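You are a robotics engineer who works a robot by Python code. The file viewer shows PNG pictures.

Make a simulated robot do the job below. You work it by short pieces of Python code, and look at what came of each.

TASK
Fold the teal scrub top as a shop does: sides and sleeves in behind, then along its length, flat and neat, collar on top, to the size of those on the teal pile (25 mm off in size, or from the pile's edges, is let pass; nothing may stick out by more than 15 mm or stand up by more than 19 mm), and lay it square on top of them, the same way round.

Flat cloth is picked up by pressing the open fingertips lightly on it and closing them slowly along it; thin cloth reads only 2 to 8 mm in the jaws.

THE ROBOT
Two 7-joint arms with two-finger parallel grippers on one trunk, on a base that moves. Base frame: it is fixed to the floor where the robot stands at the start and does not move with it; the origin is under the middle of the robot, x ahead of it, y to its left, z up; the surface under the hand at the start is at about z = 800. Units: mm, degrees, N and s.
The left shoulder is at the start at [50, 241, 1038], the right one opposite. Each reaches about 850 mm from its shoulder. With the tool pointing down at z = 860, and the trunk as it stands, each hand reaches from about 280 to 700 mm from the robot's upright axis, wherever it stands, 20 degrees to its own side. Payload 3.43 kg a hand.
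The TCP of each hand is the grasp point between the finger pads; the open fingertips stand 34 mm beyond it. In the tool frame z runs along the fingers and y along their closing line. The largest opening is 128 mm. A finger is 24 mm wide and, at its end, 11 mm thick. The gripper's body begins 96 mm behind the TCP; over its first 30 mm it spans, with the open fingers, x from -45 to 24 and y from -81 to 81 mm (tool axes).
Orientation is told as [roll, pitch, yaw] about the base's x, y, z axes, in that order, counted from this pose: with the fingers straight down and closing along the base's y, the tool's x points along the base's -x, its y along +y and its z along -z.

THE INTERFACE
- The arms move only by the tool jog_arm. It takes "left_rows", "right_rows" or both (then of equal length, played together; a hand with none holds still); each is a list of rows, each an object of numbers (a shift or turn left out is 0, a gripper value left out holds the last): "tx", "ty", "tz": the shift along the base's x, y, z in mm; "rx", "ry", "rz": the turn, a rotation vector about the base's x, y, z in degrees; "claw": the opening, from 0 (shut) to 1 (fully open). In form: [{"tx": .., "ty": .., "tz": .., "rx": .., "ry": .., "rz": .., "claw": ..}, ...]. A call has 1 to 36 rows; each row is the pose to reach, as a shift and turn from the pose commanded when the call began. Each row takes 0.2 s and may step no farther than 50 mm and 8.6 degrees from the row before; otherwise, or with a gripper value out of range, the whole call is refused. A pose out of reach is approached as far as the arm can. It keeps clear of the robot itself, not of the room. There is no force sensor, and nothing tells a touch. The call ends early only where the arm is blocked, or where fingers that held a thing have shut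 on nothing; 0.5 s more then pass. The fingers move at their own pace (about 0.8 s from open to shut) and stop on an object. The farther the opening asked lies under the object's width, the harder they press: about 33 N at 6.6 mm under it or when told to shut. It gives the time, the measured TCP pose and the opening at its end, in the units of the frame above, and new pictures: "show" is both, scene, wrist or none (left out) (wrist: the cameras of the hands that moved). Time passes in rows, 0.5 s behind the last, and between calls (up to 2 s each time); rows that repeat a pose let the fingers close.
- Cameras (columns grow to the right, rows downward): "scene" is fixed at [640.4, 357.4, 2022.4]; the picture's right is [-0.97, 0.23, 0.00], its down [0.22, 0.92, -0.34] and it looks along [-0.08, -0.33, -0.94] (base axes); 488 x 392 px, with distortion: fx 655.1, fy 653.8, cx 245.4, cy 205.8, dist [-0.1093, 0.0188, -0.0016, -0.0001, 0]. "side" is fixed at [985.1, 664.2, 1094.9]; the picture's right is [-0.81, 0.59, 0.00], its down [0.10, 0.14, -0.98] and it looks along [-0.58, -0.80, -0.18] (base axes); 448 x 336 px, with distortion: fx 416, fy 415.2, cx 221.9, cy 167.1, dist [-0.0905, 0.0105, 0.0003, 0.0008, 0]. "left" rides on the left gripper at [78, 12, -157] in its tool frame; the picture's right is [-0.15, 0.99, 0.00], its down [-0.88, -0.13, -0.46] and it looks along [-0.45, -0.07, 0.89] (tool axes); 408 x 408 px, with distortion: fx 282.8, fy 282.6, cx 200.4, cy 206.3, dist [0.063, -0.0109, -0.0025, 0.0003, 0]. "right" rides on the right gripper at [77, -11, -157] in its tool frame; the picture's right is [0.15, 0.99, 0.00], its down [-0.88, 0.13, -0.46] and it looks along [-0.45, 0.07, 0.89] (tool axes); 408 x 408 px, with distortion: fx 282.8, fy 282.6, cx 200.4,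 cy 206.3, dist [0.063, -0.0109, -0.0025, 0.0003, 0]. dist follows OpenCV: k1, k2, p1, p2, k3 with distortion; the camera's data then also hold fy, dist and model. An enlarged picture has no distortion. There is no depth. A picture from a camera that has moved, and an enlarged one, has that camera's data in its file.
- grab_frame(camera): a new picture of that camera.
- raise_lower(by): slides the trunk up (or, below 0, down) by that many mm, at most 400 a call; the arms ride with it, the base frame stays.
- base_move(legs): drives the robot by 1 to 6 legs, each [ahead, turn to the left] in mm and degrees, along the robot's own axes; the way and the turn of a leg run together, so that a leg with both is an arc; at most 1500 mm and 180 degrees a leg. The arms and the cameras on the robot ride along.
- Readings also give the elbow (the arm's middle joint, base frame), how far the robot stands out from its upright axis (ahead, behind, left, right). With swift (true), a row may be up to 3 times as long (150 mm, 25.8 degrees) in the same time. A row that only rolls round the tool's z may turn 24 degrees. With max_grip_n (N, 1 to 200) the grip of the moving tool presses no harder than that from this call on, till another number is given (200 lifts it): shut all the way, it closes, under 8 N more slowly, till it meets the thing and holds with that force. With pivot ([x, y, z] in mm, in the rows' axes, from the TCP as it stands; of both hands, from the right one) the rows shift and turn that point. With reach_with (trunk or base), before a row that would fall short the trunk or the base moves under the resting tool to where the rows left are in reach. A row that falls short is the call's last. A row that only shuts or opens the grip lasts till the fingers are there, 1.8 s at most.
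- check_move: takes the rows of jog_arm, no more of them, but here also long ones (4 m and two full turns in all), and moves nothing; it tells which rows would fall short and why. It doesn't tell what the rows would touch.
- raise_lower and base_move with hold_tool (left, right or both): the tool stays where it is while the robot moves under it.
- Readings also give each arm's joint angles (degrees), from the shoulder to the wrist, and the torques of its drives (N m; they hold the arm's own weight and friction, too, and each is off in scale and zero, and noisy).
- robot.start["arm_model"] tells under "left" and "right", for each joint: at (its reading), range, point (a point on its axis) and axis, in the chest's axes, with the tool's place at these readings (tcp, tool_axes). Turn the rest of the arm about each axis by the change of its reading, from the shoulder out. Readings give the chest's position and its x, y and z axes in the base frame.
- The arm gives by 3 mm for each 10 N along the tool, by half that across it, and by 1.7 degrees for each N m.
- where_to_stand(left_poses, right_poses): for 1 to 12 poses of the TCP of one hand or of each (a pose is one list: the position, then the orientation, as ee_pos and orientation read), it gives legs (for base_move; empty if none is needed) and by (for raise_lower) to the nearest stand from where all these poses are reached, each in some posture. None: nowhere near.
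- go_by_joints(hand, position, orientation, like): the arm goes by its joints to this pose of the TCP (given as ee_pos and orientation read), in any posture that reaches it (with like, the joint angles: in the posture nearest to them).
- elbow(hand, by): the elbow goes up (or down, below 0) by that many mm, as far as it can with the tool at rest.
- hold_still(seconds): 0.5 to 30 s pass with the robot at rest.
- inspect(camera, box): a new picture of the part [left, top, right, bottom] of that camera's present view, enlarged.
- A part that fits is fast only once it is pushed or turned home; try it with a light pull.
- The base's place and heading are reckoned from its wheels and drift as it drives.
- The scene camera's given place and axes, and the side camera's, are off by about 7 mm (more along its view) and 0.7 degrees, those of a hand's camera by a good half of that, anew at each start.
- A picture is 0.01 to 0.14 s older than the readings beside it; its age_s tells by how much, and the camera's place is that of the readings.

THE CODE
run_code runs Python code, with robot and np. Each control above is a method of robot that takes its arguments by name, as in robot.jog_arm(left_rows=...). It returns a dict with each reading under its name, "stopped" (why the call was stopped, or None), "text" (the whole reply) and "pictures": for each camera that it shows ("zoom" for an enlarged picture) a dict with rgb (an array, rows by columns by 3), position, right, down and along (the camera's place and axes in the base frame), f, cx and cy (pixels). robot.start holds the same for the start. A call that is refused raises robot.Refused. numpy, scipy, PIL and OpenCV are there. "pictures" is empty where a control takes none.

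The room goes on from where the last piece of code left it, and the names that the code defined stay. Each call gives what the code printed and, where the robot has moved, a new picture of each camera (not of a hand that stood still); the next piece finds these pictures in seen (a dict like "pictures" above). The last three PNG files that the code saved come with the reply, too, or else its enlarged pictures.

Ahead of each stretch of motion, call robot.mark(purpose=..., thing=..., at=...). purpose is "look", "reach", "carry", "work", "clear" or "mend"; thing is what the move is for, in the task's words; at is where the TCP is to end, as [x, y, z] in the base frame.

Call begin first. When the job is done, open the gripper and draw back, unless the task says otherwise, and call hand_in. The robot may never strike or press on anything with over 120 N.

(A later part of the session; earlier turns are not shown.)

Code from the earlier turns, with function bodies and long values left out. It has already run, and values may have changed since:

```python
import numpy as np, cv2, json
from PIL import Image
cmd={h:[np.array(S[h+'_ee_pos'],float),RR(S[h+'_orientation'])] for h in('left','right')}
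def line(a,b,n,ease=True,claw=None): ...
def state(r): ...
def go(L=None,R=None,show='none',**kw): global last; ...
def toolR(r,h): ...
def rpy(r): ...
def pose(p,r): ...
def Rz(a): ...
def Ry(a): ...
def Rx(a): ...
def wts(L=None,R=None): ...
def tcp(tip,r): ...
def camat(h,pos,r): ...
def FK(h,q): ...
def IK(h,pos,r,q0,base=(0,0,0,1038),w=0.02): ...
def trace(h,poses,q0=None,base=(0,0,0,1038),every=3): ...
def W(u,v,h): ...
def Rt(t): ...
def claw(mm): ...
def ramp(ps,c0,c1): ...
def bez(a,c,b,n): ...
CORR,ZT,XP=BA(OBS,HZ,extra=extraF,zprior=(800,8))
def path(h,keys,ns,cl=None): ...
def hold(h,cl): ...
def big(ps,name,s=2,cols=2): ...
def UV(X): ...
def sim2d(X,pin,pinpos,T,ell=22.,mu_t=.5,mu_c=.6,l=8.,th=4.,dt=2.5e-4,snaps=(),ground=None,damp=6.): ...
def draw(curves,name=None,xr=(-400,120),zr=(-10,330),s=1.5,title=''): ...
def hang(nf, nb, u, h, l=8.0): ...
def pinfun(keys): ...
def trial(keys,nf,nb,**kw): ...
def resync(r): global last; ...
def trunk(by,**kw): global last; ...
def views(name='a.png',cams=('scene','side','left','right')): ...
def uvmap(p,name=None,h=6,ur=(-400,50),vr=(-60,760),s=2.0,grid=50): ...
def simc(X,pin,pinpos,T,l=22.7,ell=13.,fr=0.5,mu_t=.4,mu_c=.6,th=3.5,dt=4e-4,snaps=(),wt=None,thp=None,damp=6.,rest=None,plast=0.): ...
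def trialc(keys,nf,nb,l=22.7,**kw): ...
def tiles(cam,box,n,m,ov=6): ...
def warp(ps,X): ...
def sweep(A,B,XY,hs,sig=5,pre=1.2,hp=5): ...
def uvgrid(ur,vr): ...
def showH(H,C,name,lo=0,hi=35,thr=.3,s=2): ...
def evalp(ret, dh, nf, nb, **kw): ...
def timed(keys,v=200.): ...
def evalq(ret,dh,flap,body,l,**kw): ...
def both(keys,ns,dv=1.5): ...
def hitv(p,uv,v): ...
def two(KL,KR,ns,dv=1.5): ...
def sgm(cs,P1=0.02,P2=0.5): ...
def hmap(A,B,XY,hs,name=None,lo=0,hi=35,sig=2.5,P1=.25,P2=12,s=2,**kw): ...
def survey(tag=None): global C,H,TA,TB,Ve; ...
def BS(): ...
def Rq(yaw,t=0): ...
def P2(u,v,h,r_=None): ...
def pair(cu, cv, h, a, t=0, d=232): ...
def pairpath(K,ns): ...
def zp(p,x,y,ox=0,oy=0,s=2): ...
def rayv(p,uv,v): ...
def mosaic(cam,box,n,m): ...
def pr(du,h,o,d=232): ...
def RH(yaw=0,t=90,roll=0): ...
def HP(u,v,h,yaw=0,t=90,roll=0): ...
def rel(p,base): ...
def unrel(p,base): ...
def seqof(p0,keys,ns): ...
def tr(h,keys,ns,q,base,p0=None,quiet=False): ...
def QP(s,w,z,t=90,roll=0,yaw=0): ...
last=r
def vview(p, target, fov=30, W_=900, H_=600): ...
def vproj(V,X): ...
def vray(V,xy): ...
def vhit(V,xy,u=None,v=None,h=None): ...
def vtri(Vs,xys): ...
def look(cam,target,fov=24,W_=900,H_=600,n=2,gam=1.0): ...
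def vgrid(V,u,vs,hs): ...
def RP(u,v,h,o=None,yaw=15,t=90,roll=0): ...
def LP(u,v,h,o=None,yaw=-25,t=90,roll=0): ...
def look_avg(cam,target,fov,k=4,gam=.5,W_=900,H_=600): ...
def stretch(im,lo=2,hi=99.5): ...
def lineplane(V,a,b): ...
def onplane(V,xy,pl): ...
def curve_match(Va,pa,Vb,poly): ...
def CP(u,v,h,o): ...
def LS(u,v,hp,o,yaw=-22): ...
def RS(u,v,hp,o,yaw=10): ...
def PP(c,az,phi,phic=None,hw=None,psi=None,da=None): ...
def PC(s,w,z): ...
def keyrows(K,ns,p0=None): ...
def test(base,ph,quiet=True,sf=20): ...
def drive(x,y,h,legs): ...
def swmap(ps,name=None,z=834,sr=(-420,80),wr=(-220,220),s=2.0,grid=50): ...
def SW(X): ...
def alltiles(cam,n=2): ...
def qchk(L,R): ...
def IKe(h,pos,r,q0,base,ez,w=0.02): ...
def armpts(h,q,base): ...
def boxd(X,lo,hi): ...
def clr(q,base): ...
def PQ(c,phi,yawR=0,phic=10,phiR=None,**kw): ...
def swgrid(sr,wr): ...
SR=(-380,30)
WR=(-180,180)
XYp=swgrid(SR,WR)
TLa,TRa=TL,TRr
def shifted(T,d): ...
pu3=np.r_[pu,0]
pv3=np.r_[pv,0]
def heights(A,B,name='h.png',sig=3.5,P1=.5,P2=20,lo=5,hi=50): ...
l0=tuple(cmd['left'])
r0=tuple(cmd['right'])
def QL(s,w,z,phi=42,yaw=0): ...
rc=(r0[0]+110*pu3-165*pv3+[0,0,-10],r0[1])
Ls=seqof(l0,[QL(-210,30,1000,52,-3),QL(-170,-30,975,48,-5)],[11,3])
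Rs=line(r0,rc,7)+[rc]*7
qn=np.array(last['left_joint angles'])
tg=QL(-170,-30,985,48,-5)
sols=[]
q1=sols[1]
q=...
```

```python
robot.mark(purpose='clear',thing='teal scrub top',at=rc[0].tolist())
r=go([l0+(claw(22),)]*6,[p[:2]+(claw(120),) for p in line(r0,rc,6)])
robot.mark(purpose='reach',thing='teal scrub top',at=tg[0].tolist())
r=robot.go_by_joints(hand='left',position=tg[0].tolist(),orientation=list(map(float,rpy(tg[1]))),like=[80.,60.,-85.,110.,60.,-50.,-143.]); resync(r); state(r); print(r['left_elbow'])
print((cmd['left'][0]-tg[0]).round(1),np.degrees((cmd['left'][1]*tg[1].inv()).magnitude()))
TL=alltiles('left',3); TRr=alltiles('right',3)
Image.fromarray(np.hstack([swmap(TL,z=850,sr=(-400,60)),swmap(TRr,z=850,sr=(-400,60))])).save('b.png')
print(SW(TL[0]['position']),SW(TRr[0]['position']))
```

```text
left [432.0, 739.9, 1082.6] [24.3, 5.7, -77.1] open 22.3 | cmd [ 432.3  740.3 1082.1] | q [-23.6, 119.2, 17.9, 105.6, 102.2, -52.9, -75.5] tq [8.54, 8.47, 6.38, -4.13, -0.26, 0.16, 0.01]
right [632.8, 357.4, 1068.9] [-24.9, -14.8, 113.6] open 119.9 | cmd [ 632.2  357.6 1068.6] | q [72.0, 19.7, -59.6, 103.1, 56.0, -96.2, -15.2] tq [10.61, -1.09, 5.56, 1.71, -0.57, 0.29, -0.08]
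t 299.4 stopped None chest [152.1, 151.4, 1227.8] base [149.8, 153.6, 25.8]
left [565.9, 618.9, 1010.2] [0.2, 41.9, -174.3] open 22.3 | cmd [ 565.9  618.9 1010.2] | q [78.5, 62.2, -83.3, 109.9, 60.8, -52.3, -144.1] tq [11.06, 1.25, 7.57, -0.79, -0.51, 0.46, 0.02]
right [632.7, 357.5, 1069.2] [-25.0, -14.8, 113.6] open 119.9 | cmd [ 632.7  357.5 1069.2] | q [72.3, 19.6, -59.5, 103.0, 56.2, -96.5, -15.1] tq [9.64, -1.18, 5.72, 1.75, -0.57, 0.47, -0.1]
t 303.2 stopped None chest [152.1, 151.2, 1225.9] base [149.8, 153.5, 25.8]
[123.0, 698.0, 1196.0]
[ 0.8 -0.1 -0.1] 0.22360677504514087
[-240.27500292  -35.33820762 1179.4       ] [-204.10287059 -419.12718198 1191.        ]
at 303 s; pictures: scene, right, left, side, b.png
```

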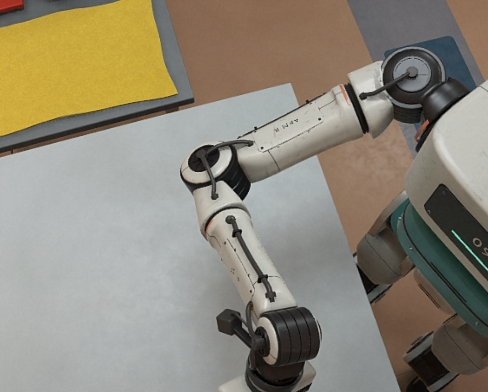

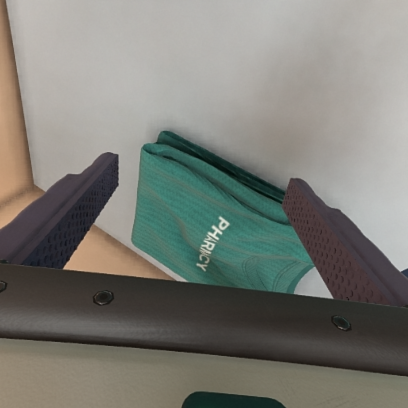

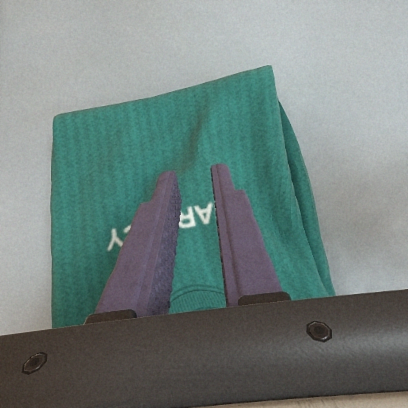

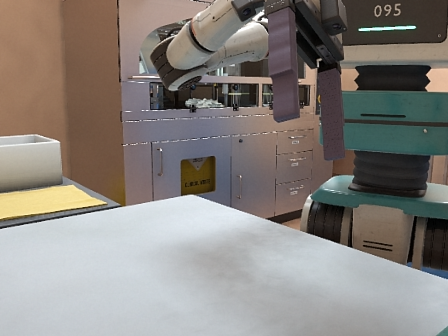

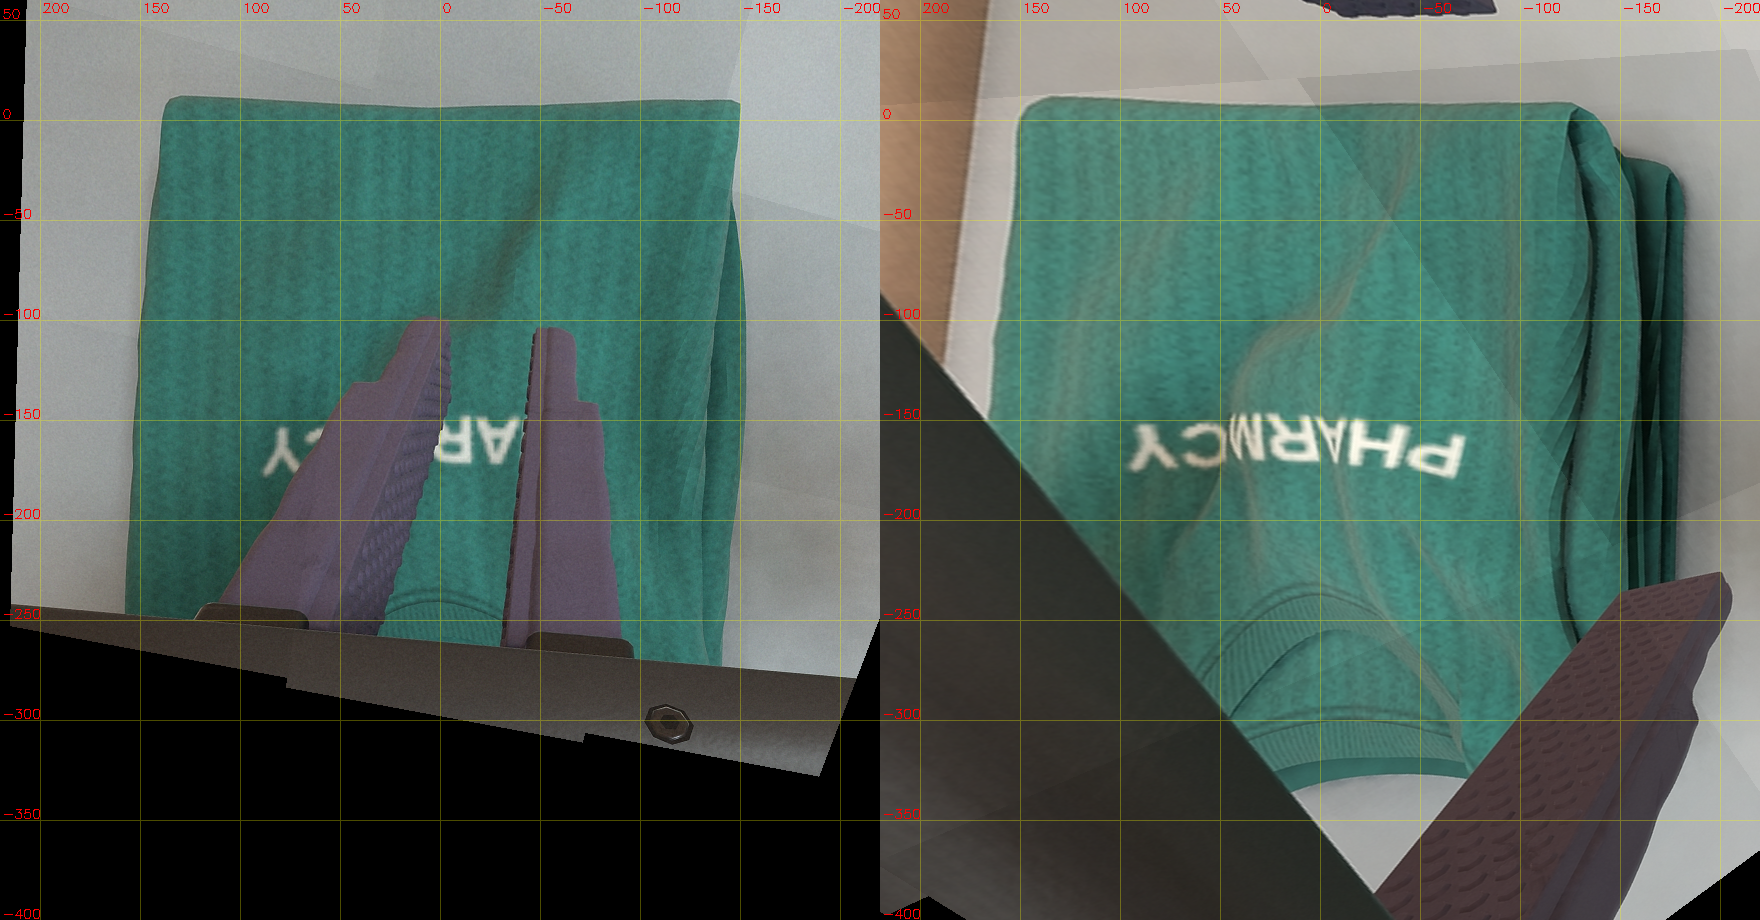

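```python
TLb,TRb=TL,TRr
def bestshift(A,B,rows=(-20,-200),cols=(60,300),rng=np.arange(-5,5.1,1),dirn=None):
    dirn=pu3 if dirn is None else dirn; sc=[]
    XY=XYp[SR[1]-rows[0]:SR[1]-rows[1],cols[0]:cols[1]]
    for ds in rng: sc.append(float(sweep(A,shifted(B,ds*dirn),XY,np.arange(48,84,1.),sig=5)[1].mean()))
    return rng[int(np.argmax(sc))],np.round(sc,2)
d,sc=bestshift(TLb,TRb); print(d,sc)
H2,C2=heights(TLb,shifted(TRb,d*pu3),'h.png')
d,sc=bestshift(TLb,TLa,rng=np.arange(-3,3.1,1)); print(d,sc)
H3,C3=heights(TLb,shifted(TLa,d*pu3),'h2.png')
```

```text
-2.0 [0.57 0.59 0.62 0.65 0.64 0.61 0.58 0.56 0.56 0.56 0.56]
        140  120  100   80   60   40   20    0  -20  -40  -60  -80 -100 -120 -140
   -5    25   25   25   25   25   24   22   22   20   27   28   34   36   36   35
  -25    26   25   24   24   24   24   19   18   17   22   22   35   37   40   30
  -45    24   25   23   23   24   25   17   13   24   27   32   32   32   39   23
  -65    24   26   23   24   27   25   18   13   22   29   31   26   28   37   23
  -85    25   27   25   27   29   25   13   13   25   32   27   22   25   34   22
 -105    26   27   28   30   29    .    6   15   34   34   26   20   22   33   20
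 -125    27   27   30   31   24   27    4   28   35   30   26   18   20   32   20
 -145     .   28   31   30    .    .    8   27   36   31   31   19   29   31   21
 -165    17   20   31   23   18   31    8   34   32    .   35   16   29   31   21
 -185    24   30   28   20    .   22   19    .   29   29    .   21   29   32   21
 -205     .   10   21   19   21   37   13   28   27   25    .   26   25   29   21
 -225    22    .    .   20   22   35    8   29   23   20   31   28   29   29   32
 -245    27   38   38   25   34   35   15   25   15   13   13   31   21   31   29
 -265     .   19   21    .   11   31    1   26   42    7   48    .    .    .    .
 -285     .    .    .    .   11   13    5   19    4   23   51   22   16   30   24
 -305     .    .    .    .    .    .    .    .    .    .    .    .   24   22   27
 -325     .    .    .    .    .    .    .    .    .    .    .    .    .    .    .
2.0 [0.51 0.5  0.51 0.56 0.62 0.65 0.62]
        140  120  100   80   60   40   20    0  -20  -40  -60  -80 -100 -120 -140
   -5    26   31   30   29   28    .   30   22    .    .   33   29   37   36   35
  -25    23   32   31   31   31   24    .   20    .    9    .   10   38    9   11
  -45    21   32   30   30    .    .   25    .    .   24   35   35   36   41   38
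  -65    19   33   30   30   11   11   22   17   18   30   34   30   30   37   17
  -85    47   35   32   33   34   29   19   17   22   35   30   26   27   34   12
 -105    47   35   34   35   35   23   14    .   31   36   28   23   25   33    9
 -125    47   36   35   36   32   22   24   31   38   27   38   21   25   32    2
 -145    49   36   36   37   26    .   14   31   40    .   33    .   24   31    0
 -165    49   37   37   28   24    .   22   35   35   35   31   28   24   31    1
 -185    49   37   36   26    .   26    5   29   32   32   11    .   23   31   10
 -205    49   36   29   27   36   33   34   31   30   33   33   24   23   31   12
 -225    50   34   28    .   12   10   22   25   28   33   10   10   32   30   14
 -245    50   36   23    .    .   41   21   21   23   34   10   33   32    .   12
 -265     .    .   34   35   22    .    .   29   23   27   11    .   19   11   14
 -285     .    .    .    .    .    .   31   31    .   39    .   10   19   47   22
 -305     .    .    .    .    .    .    .    .    .    .   14   14   19   38    .
 -325     .    .    .    .    .    .    .    .    .    .    .    .    .    .    .
at 303 s; pictures: h.png, h2.png
```

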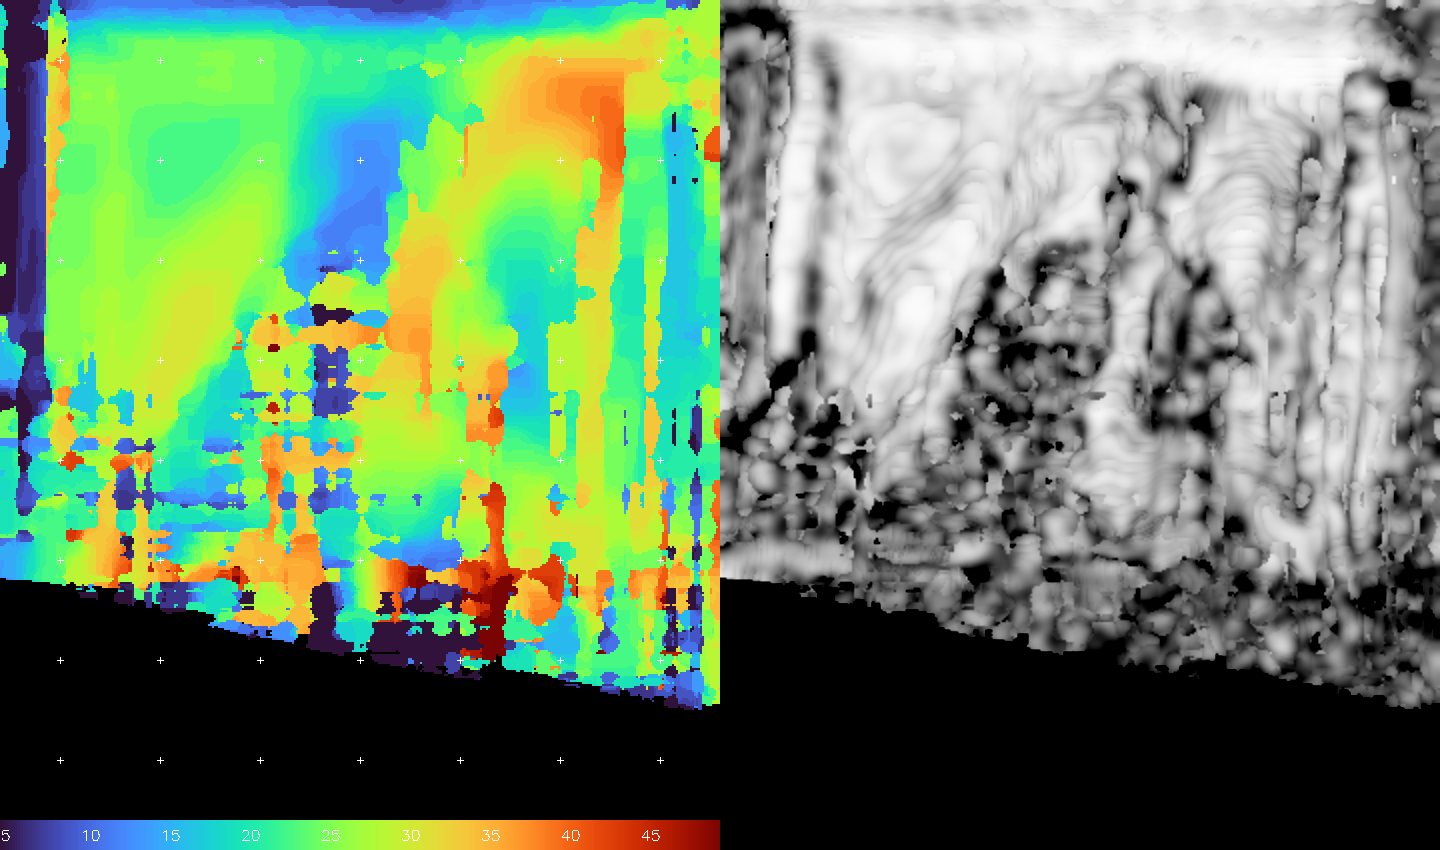

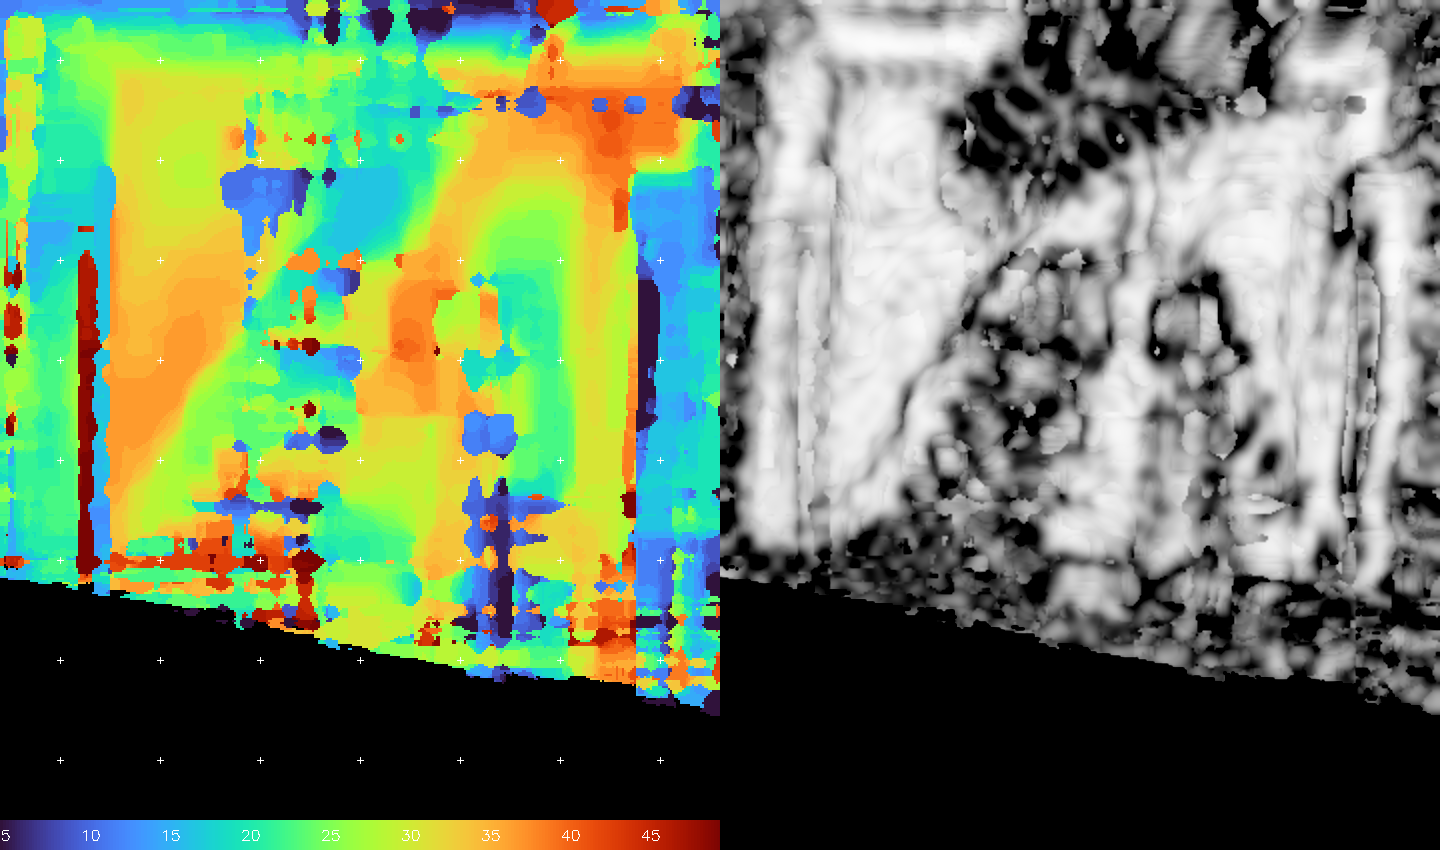

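```python
Vr0=look('right',PC(-120,-80,855),40,1200,700,n=3,gam=.7)
robot.mark(purpose='work',thing='teal scrub top',at=QL(-22,-106,855,42,-5)[0].tolist())
L=seqof(tuple(cmd['left']),[QL(-50,-95,915,43,-5),QL(-22,-106,884,42,-5),QL(-22,-106,862,42,-5),QL(-22,-106,855,42,-5),QL(-22,-106,854,42,-5),QL(-24,-105,882,42,-5),QL(-85,-55,925,42,-5)],[4,2,2,1,2,2,3])
t=qchk(L,None); print(t)
if t.startswith('every'): r=go(L); print(r['left_elbow'],clr(np.array(r['left_joint angles']),BS()))
Vr1=look('right',PC(-120,-80,855),40,1200,700,n=3,gam=.7)
Image.fromarray(np.vstack([Vr0['rgb'],Vr1['rgb']])).save('c.png')
TL=alltiles('left',3); TRr=alltiles('right',3)
Image.fromarray(np.hstack([swmap(TL,z=850,sr=(-250,60)),swmap(TRr,z=850,sr=(-250,60))])).save('b.png')
```

```text
every row is in reach
left [650.5, 609.9, 947.8] [-0.3, 48.1, -174.2] open 21.6 | cmd [650.8 610.  947.8] | q [70.5, 47.7, -84.5, 93.2, 45.9, -41.1, -137.8] tq [14.16, 1.15, 6.9, -0.1, -0.35, 0.42, -0.04]
right [632.7, 357.3, 1068.8] [-24.9, -14.8, 113.5] open 119.9 | cmd [ 632.7  357.5 1069.2] | q [72.2, 19.6, -59.5, 103.0, 56.2, -96.5, -15.1] tq [10.2, -1.22, 5.72, 2.09, -0.58, 0.31, -0.06]
t 306.9 stopped None chest [152.2, 151.2, 1226.0] base [149.8, 153.5, 25.8]
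[191.0, 676.0, 1153.0] [153, 162, 369]
at 307 s; pictures: scene, left, side, c.png, b.png
```

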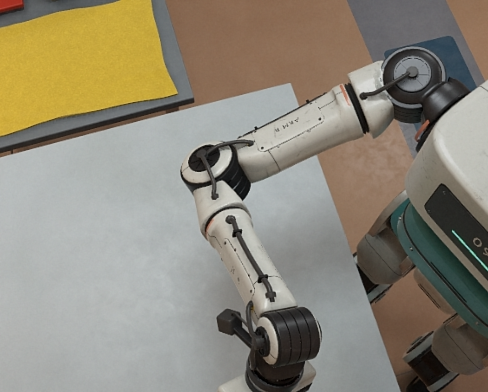

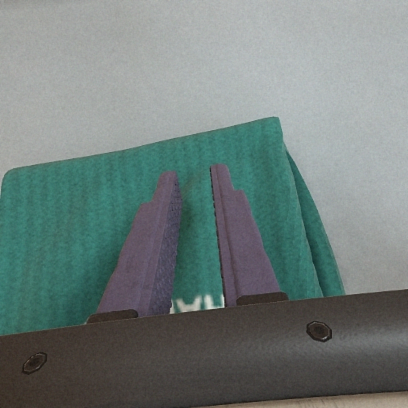

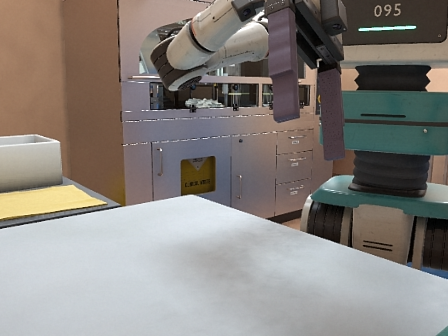

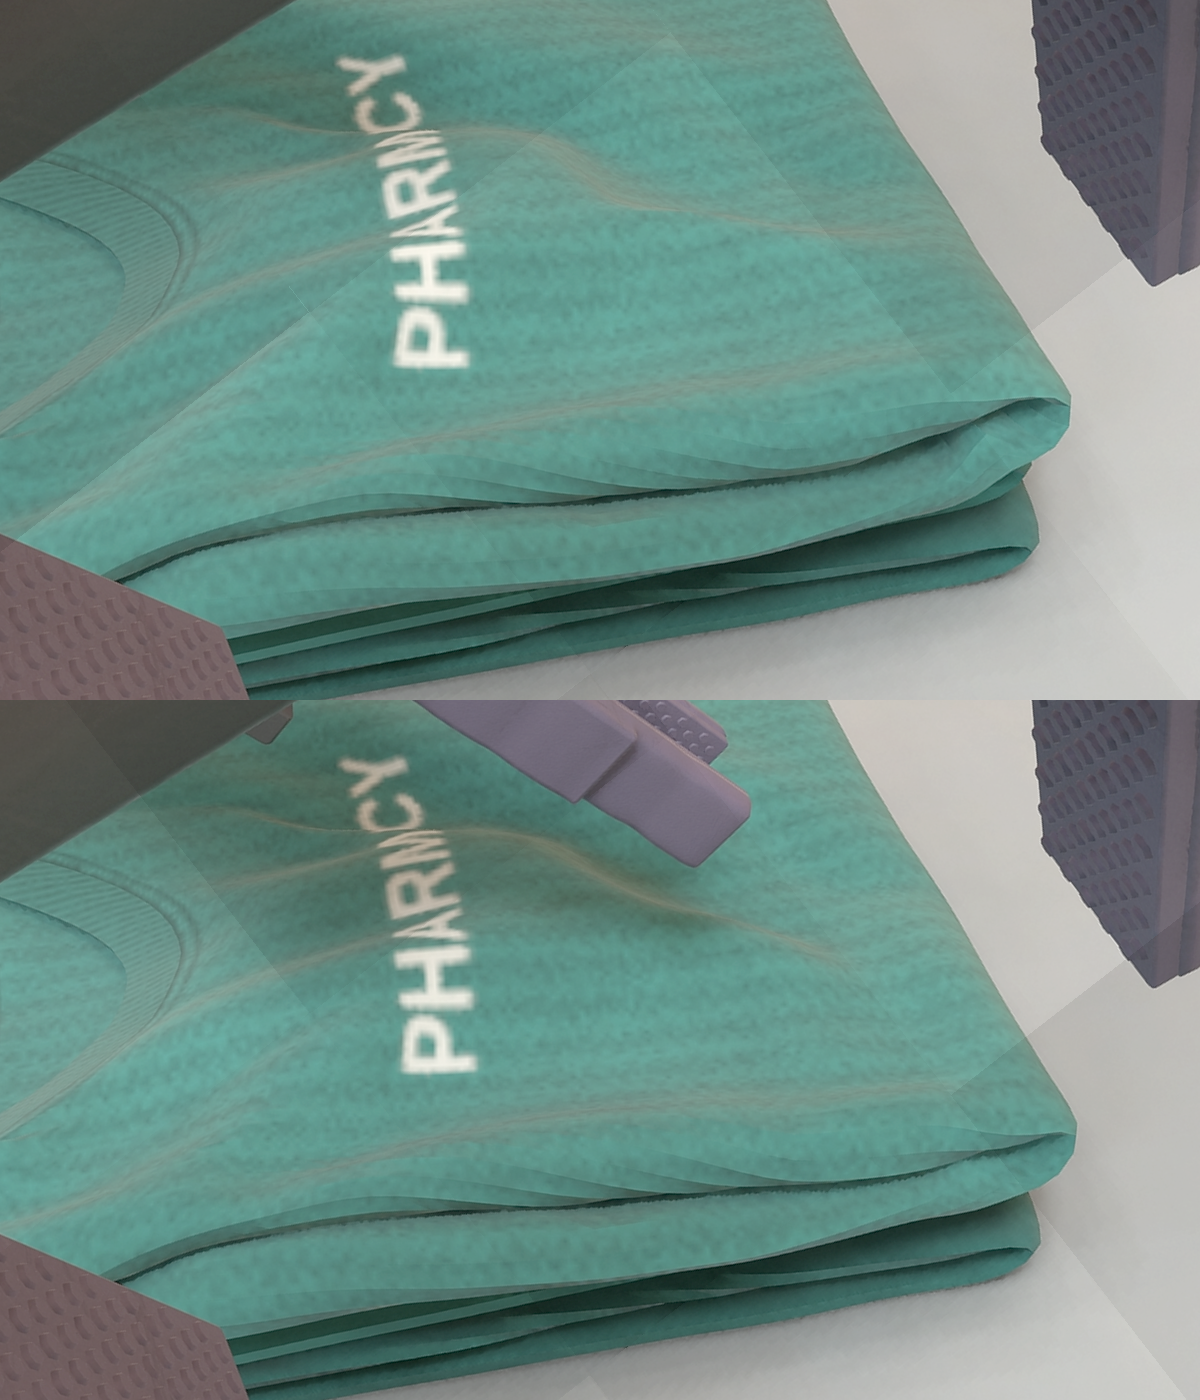

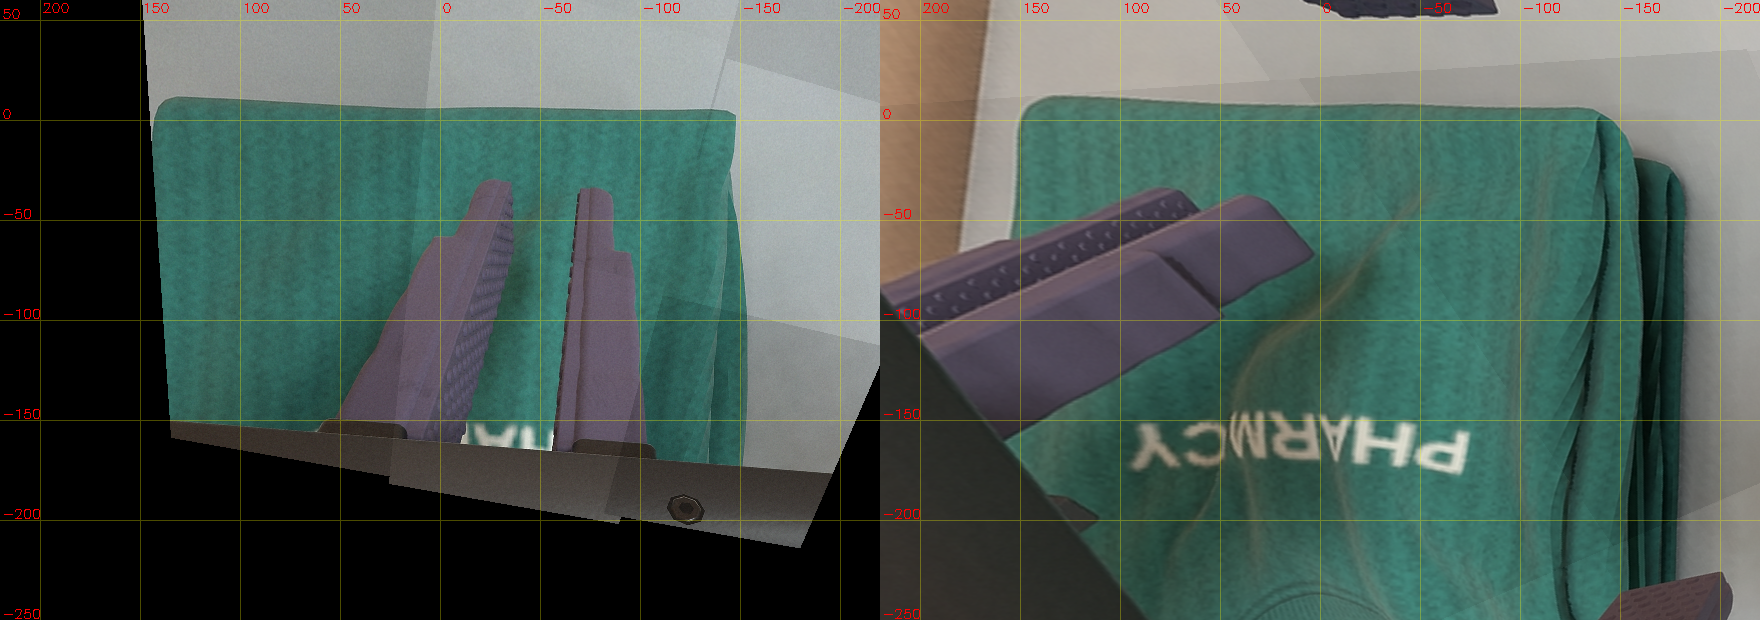

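```python
robot.mark(purpose='work',thing='teal scrub top',at=QL(-220,-72,857,42,-3)[0].tolist())
def pat(s,w,z,zu=886,yaw=-4,phi=42): return [QL(s,w,zu,phi,yaw),QL(s,w,z+5,phi,yaw),QL(s,w,z,phi,yaw),QL(s,w,z,phi,yaw),QL(s-3,w,zu-2,phi,yaw)]
keys=pat(-112,-14,857)+pat(-165,-34,857)+pat(-220,-72,857)+[QL(-205,-130,915,42,2)]
L=seqof(tuple(cmd['left']),keys,[2,2,1,1,2]*3+[3])
t=qchk(L,None); print(t); q=np.array(last['left_joint angles']); cs=[]
for p in L: q,e,el=IK('left',p[0],p[1],q,BS()); cs.append(min(clr(q,BS())))
print(min(cs))
if t.startswith('every') and min(cs)>75: r=go(L); print(r['left_elbow'],clr(np.array(r['left_joint angles']),BS()))
Vr2=look('right',PC(-120,-80,855),40,1200,700,n=3,gam=.7)
Image.fromarray(Vr2['rgb']).save('c.png')
TL=alltiles('left',3); TRr=alltiles('right',3)
Image.fromarray(np.hstack([swmap(TL,z=850,sr=(-330,60)),swmap(TRr,z=850,sr=(-330,60))])).save('b.png'); print(SW(TL[0]['position']))
```

```text
every row is in reach
75
[-176.5085557   -59.80288029 1110.8       ]
at 307 s; pictures: scene, side, c.png, b.png
```

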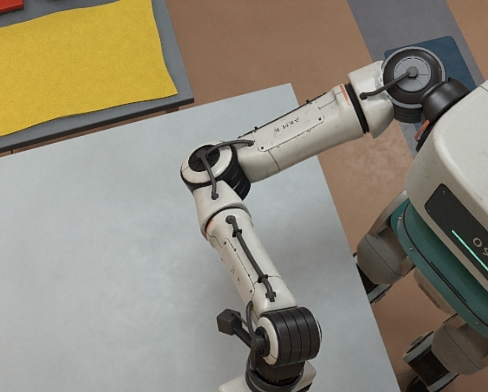

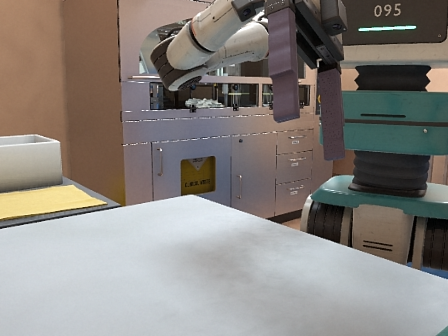

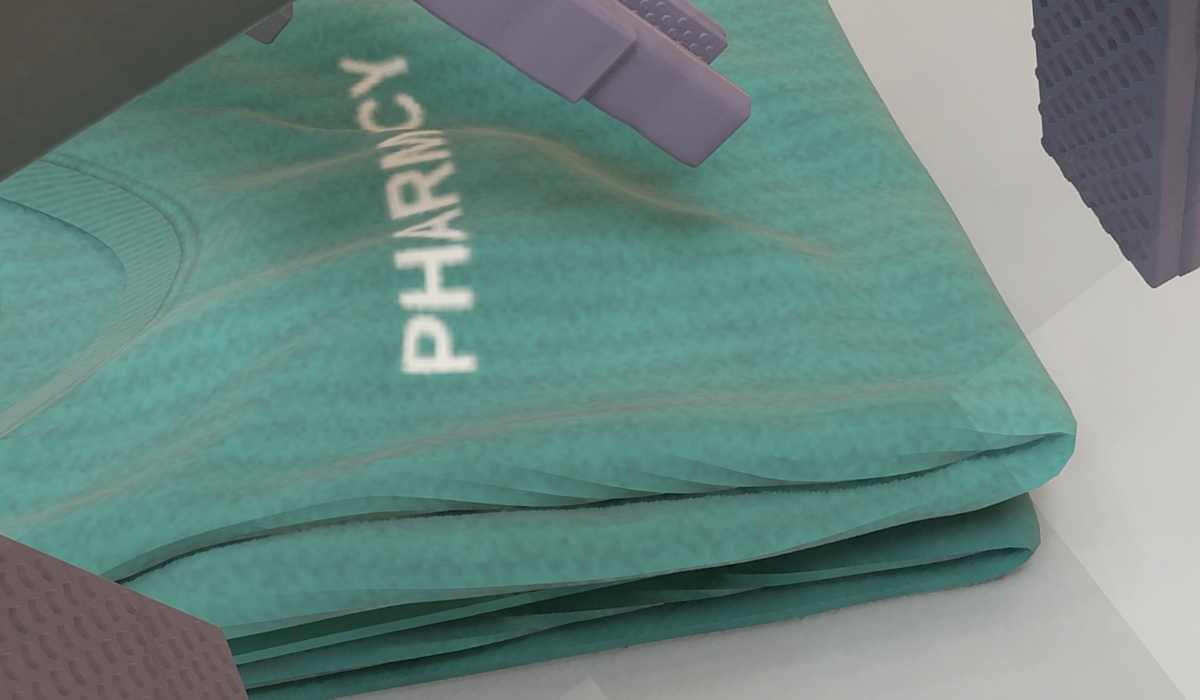

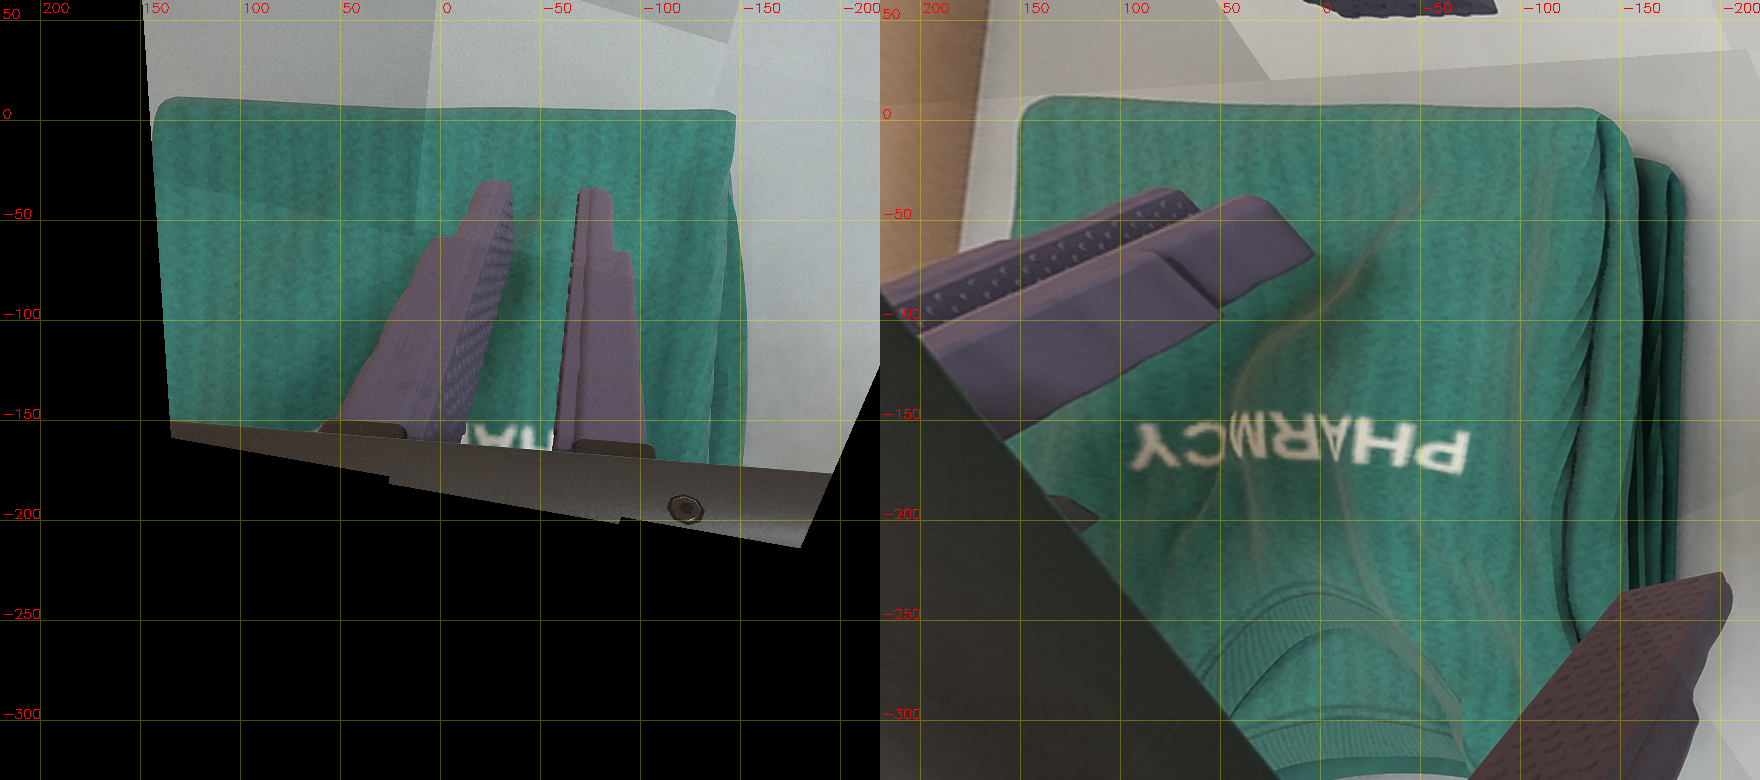

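```python
robot.mark(purpose='work',thing='teal scrub top',at=QL(-220,-72,857,44,-3)[0].tolist())
r=robot.elbow(hand='left',by=50); last=r; state(r); print(r['left_elbow'])
keys=pat(-112,-14,857,phi=44)+pat(-165,-34,857,phi=44)+pat(-220,-72,857,phi=44)+[QL(-205,-130,915,44,2)]
L=seqof(tuple(cmd['left']),keys,[2,2,1,1,2]*3+[3])
def mincl(L):
    q=np.array(last['left_joint angles']); cs=[]
    for p in L: q,e,el=IK('left',p[0],p[1],q,BS()); cs.append(min(clr(q,BS())))
    return min(cs)
t=qchk(L,None); mc=mincl(L); print(t,mc)
if t.startswith('every') and mc>85: r=go(L); print(r['left_elbow'],clr(np.array(r['left_joint angles']),BS()))
Vr2=look('right',PC(-120,-80,855),40,1200,700,n=3,gam=.7)
Image.fromarray(Vr2['rgb']).save('c.png')
TL=alltiles('left',3); TRr=alltiles('right',3)
Image.fromarray(np.hstack([swmap(TL,z=850,sr=(-330,60)),swmap(TRr,z=850,sr=(-330,60))])).save('b.png'); print(SW(TL[0]['position']))
```

```text
left [650.3, 610.4, 947.6] [-0.3, 48.0, -174.1] open 21.6 | cmd [650.8 610.  947.8] | q [84.3, 46.6, -105.1, 92.7, 45.0, -33.2, -125.5] tq [14.46, 0.71, 7.26, -0.78, -0.38, 0.18, -0.02]
right [632.5, 357.6, 1068.3] [-24.9, -14.8, 113.5] open 119.9 | cmd [ 632.7  357.5 1069.2] | q [71.5, 19.8, -59.9, 103.2, 55.6, -95.9, -15.1] tq [10.58, -0.11, 5.69, 1.94, -0.5, 0.35, -0.09]
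t 308.1 stopped None chest [152.2, 151.4, 1232.3] base [149.8, 153.5, 25.8]
[206.0, 679.0, 1205.0]
every row is in reach 123
left [548.0, 511.5, 939.5] [0.0, 46.0, -167.2] open 21.6 | cmd [548.1 511.2 938.6] | q [74.4, 50.9, -99.0, 122.8, 23.6, -61.8, -100.9] tq [10.6, 1.52, 5.74, 0.11, -0.75, 0.02, 0.01]
right [632.6, 357.5, 1071.4] [-24.9, -14.8, 113.5] open 119.9 | cmd [ 632.7  357.5 1069.2] | q [71.8, 19.7, -59.8, 103.1, 55.8, -96.1, -15.1] tq [10.26, -0.14, 5.67, 1.91, -0.54, 0.4, -0.11]
t 314.5 stopped None chest [152.2, 151.2, 1232.3] base [149.8, 153.5, 25.8]
[178.0, 683.0, 1173.0] [160, 163, 280]
[-288.38000913 -144.50481596 1104.7       ]
at 315 s; pictures: scene, left, side, c.png, b.png
```

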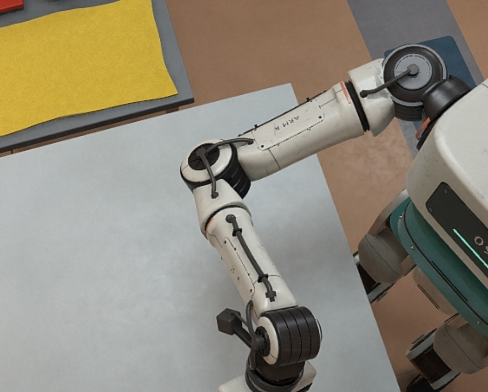

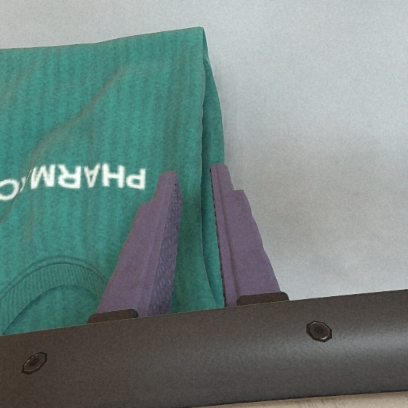

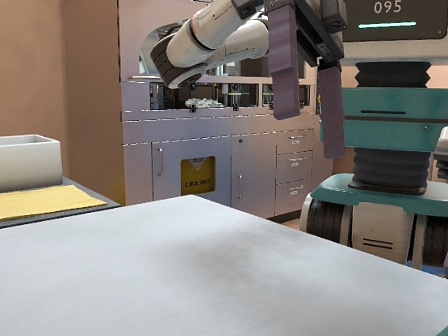

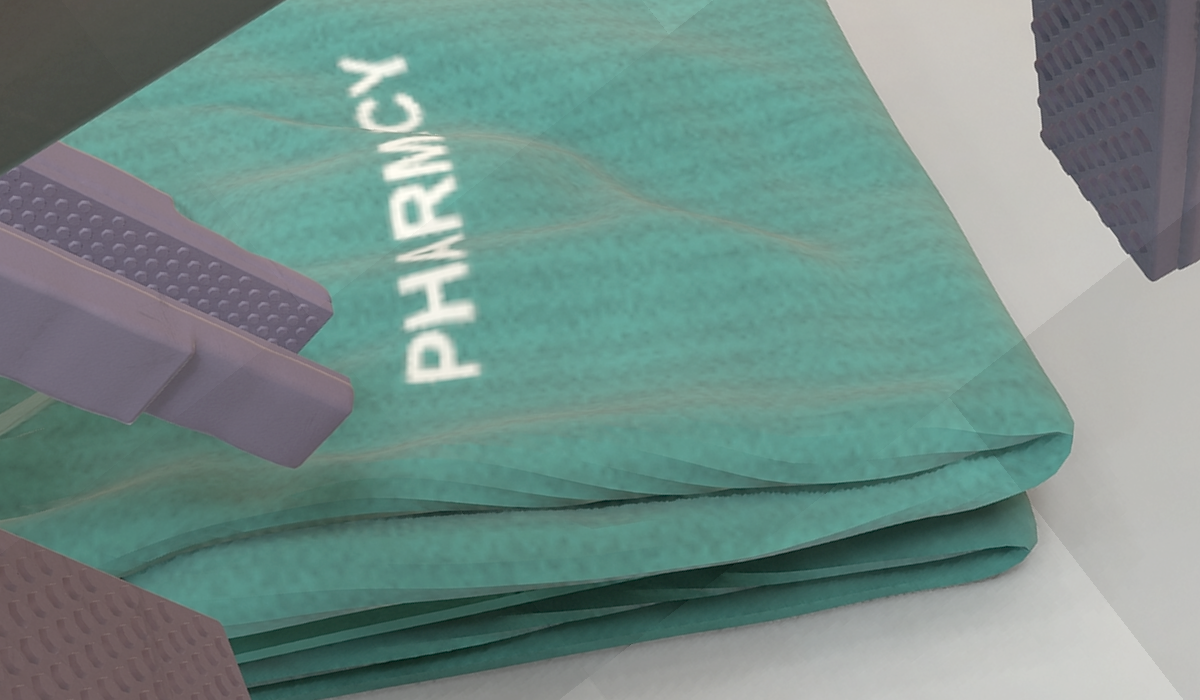

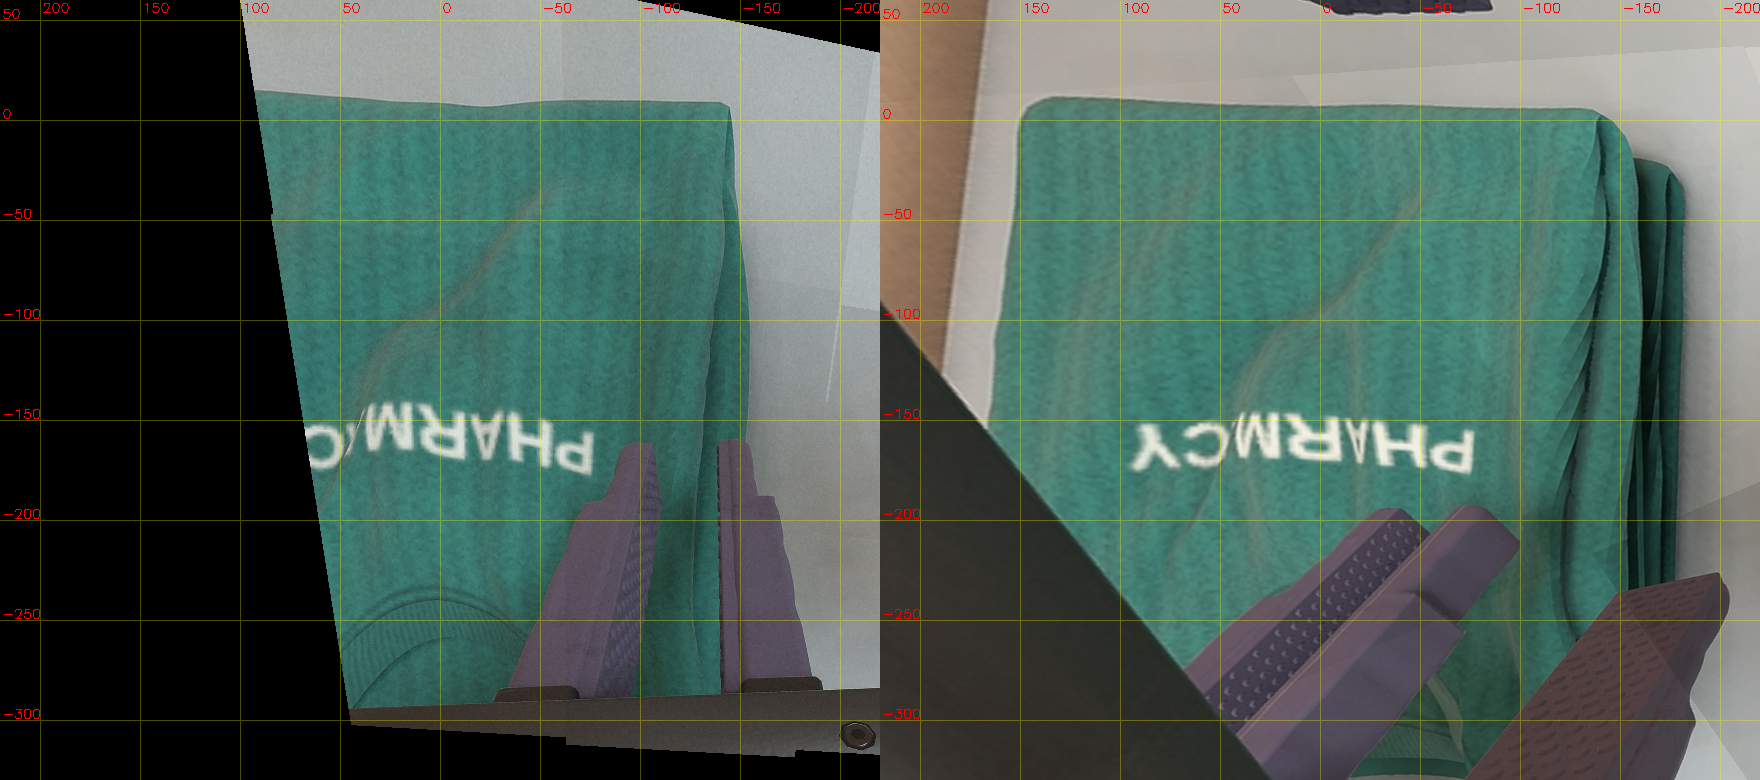

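```python
TLc,TRc=TL,TRr
d,sc=bestshift(TLc,TRc,rows=(-20,-180),cols=(130,290)); print(d,sc)
H2,C2=heights(TLc,shifted(TRc,d*pu3),'h.png')
```

```text
1.0 [0.59 0.59 0.61 0.65 0.71 0.75 0.75 0.72 0.66 0.61 0.59]
        140  120  100   80   60   40   20    0  -20  -40  -60  -80 -100 -120 -140
   -5     .    .    .   19   19   19   19   18   16   19   22   22   23   23   19
  -25     .    .    .   15   17   20   18   13   13   16   19   20   20   25   19
  -45     .    .    .   15   20   20   14   10   10   15   21   20   20   34   16
  -65     .    .    .    .   23   20   13    9   10   24   22   20   20   28   17
  -85     .    .    .    .   24   18    9    8    9   26   19   18   20   28   19
 -105     .    .    .    .   20   12   14   16   11   27   19   17   20   29   16
 -125     .    .    .    .   11   11   23   23   22   26   19   15   17   30   19
 -145     .    .    .    .   10   20   26   25   20   26   19   16   18   31   20
 -165     .    .    .    .   11   22   26   23   20   25   20   15   18   30    .
 -185     .    .    .    .   16   18   24   23   22   23   18    .   30   31    .
 -205     .    .    .    .   12   12   22   22    .   16   20   24    .    .   20
 -225     .    .    .    .    9   11   15    .    .    .   10    .    .   27   21
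 -245     .    .    .    .    5   14    .    .   34   18   31    .   44   28   41
 -265     .    .    .    .    2   14    0   14    .    .   22   21   18   29   18
 -285     .    .    .    .    .    .    0    .    .   15   23   13   31    .    .
 -305     .    .    .    .    .    .    .    5   14    7    .    .   13    .   20
 -325     .    .    .    .    .    .    .    .    .    .    .    .    .    .    .
at 315 s; pictures: h.png
```

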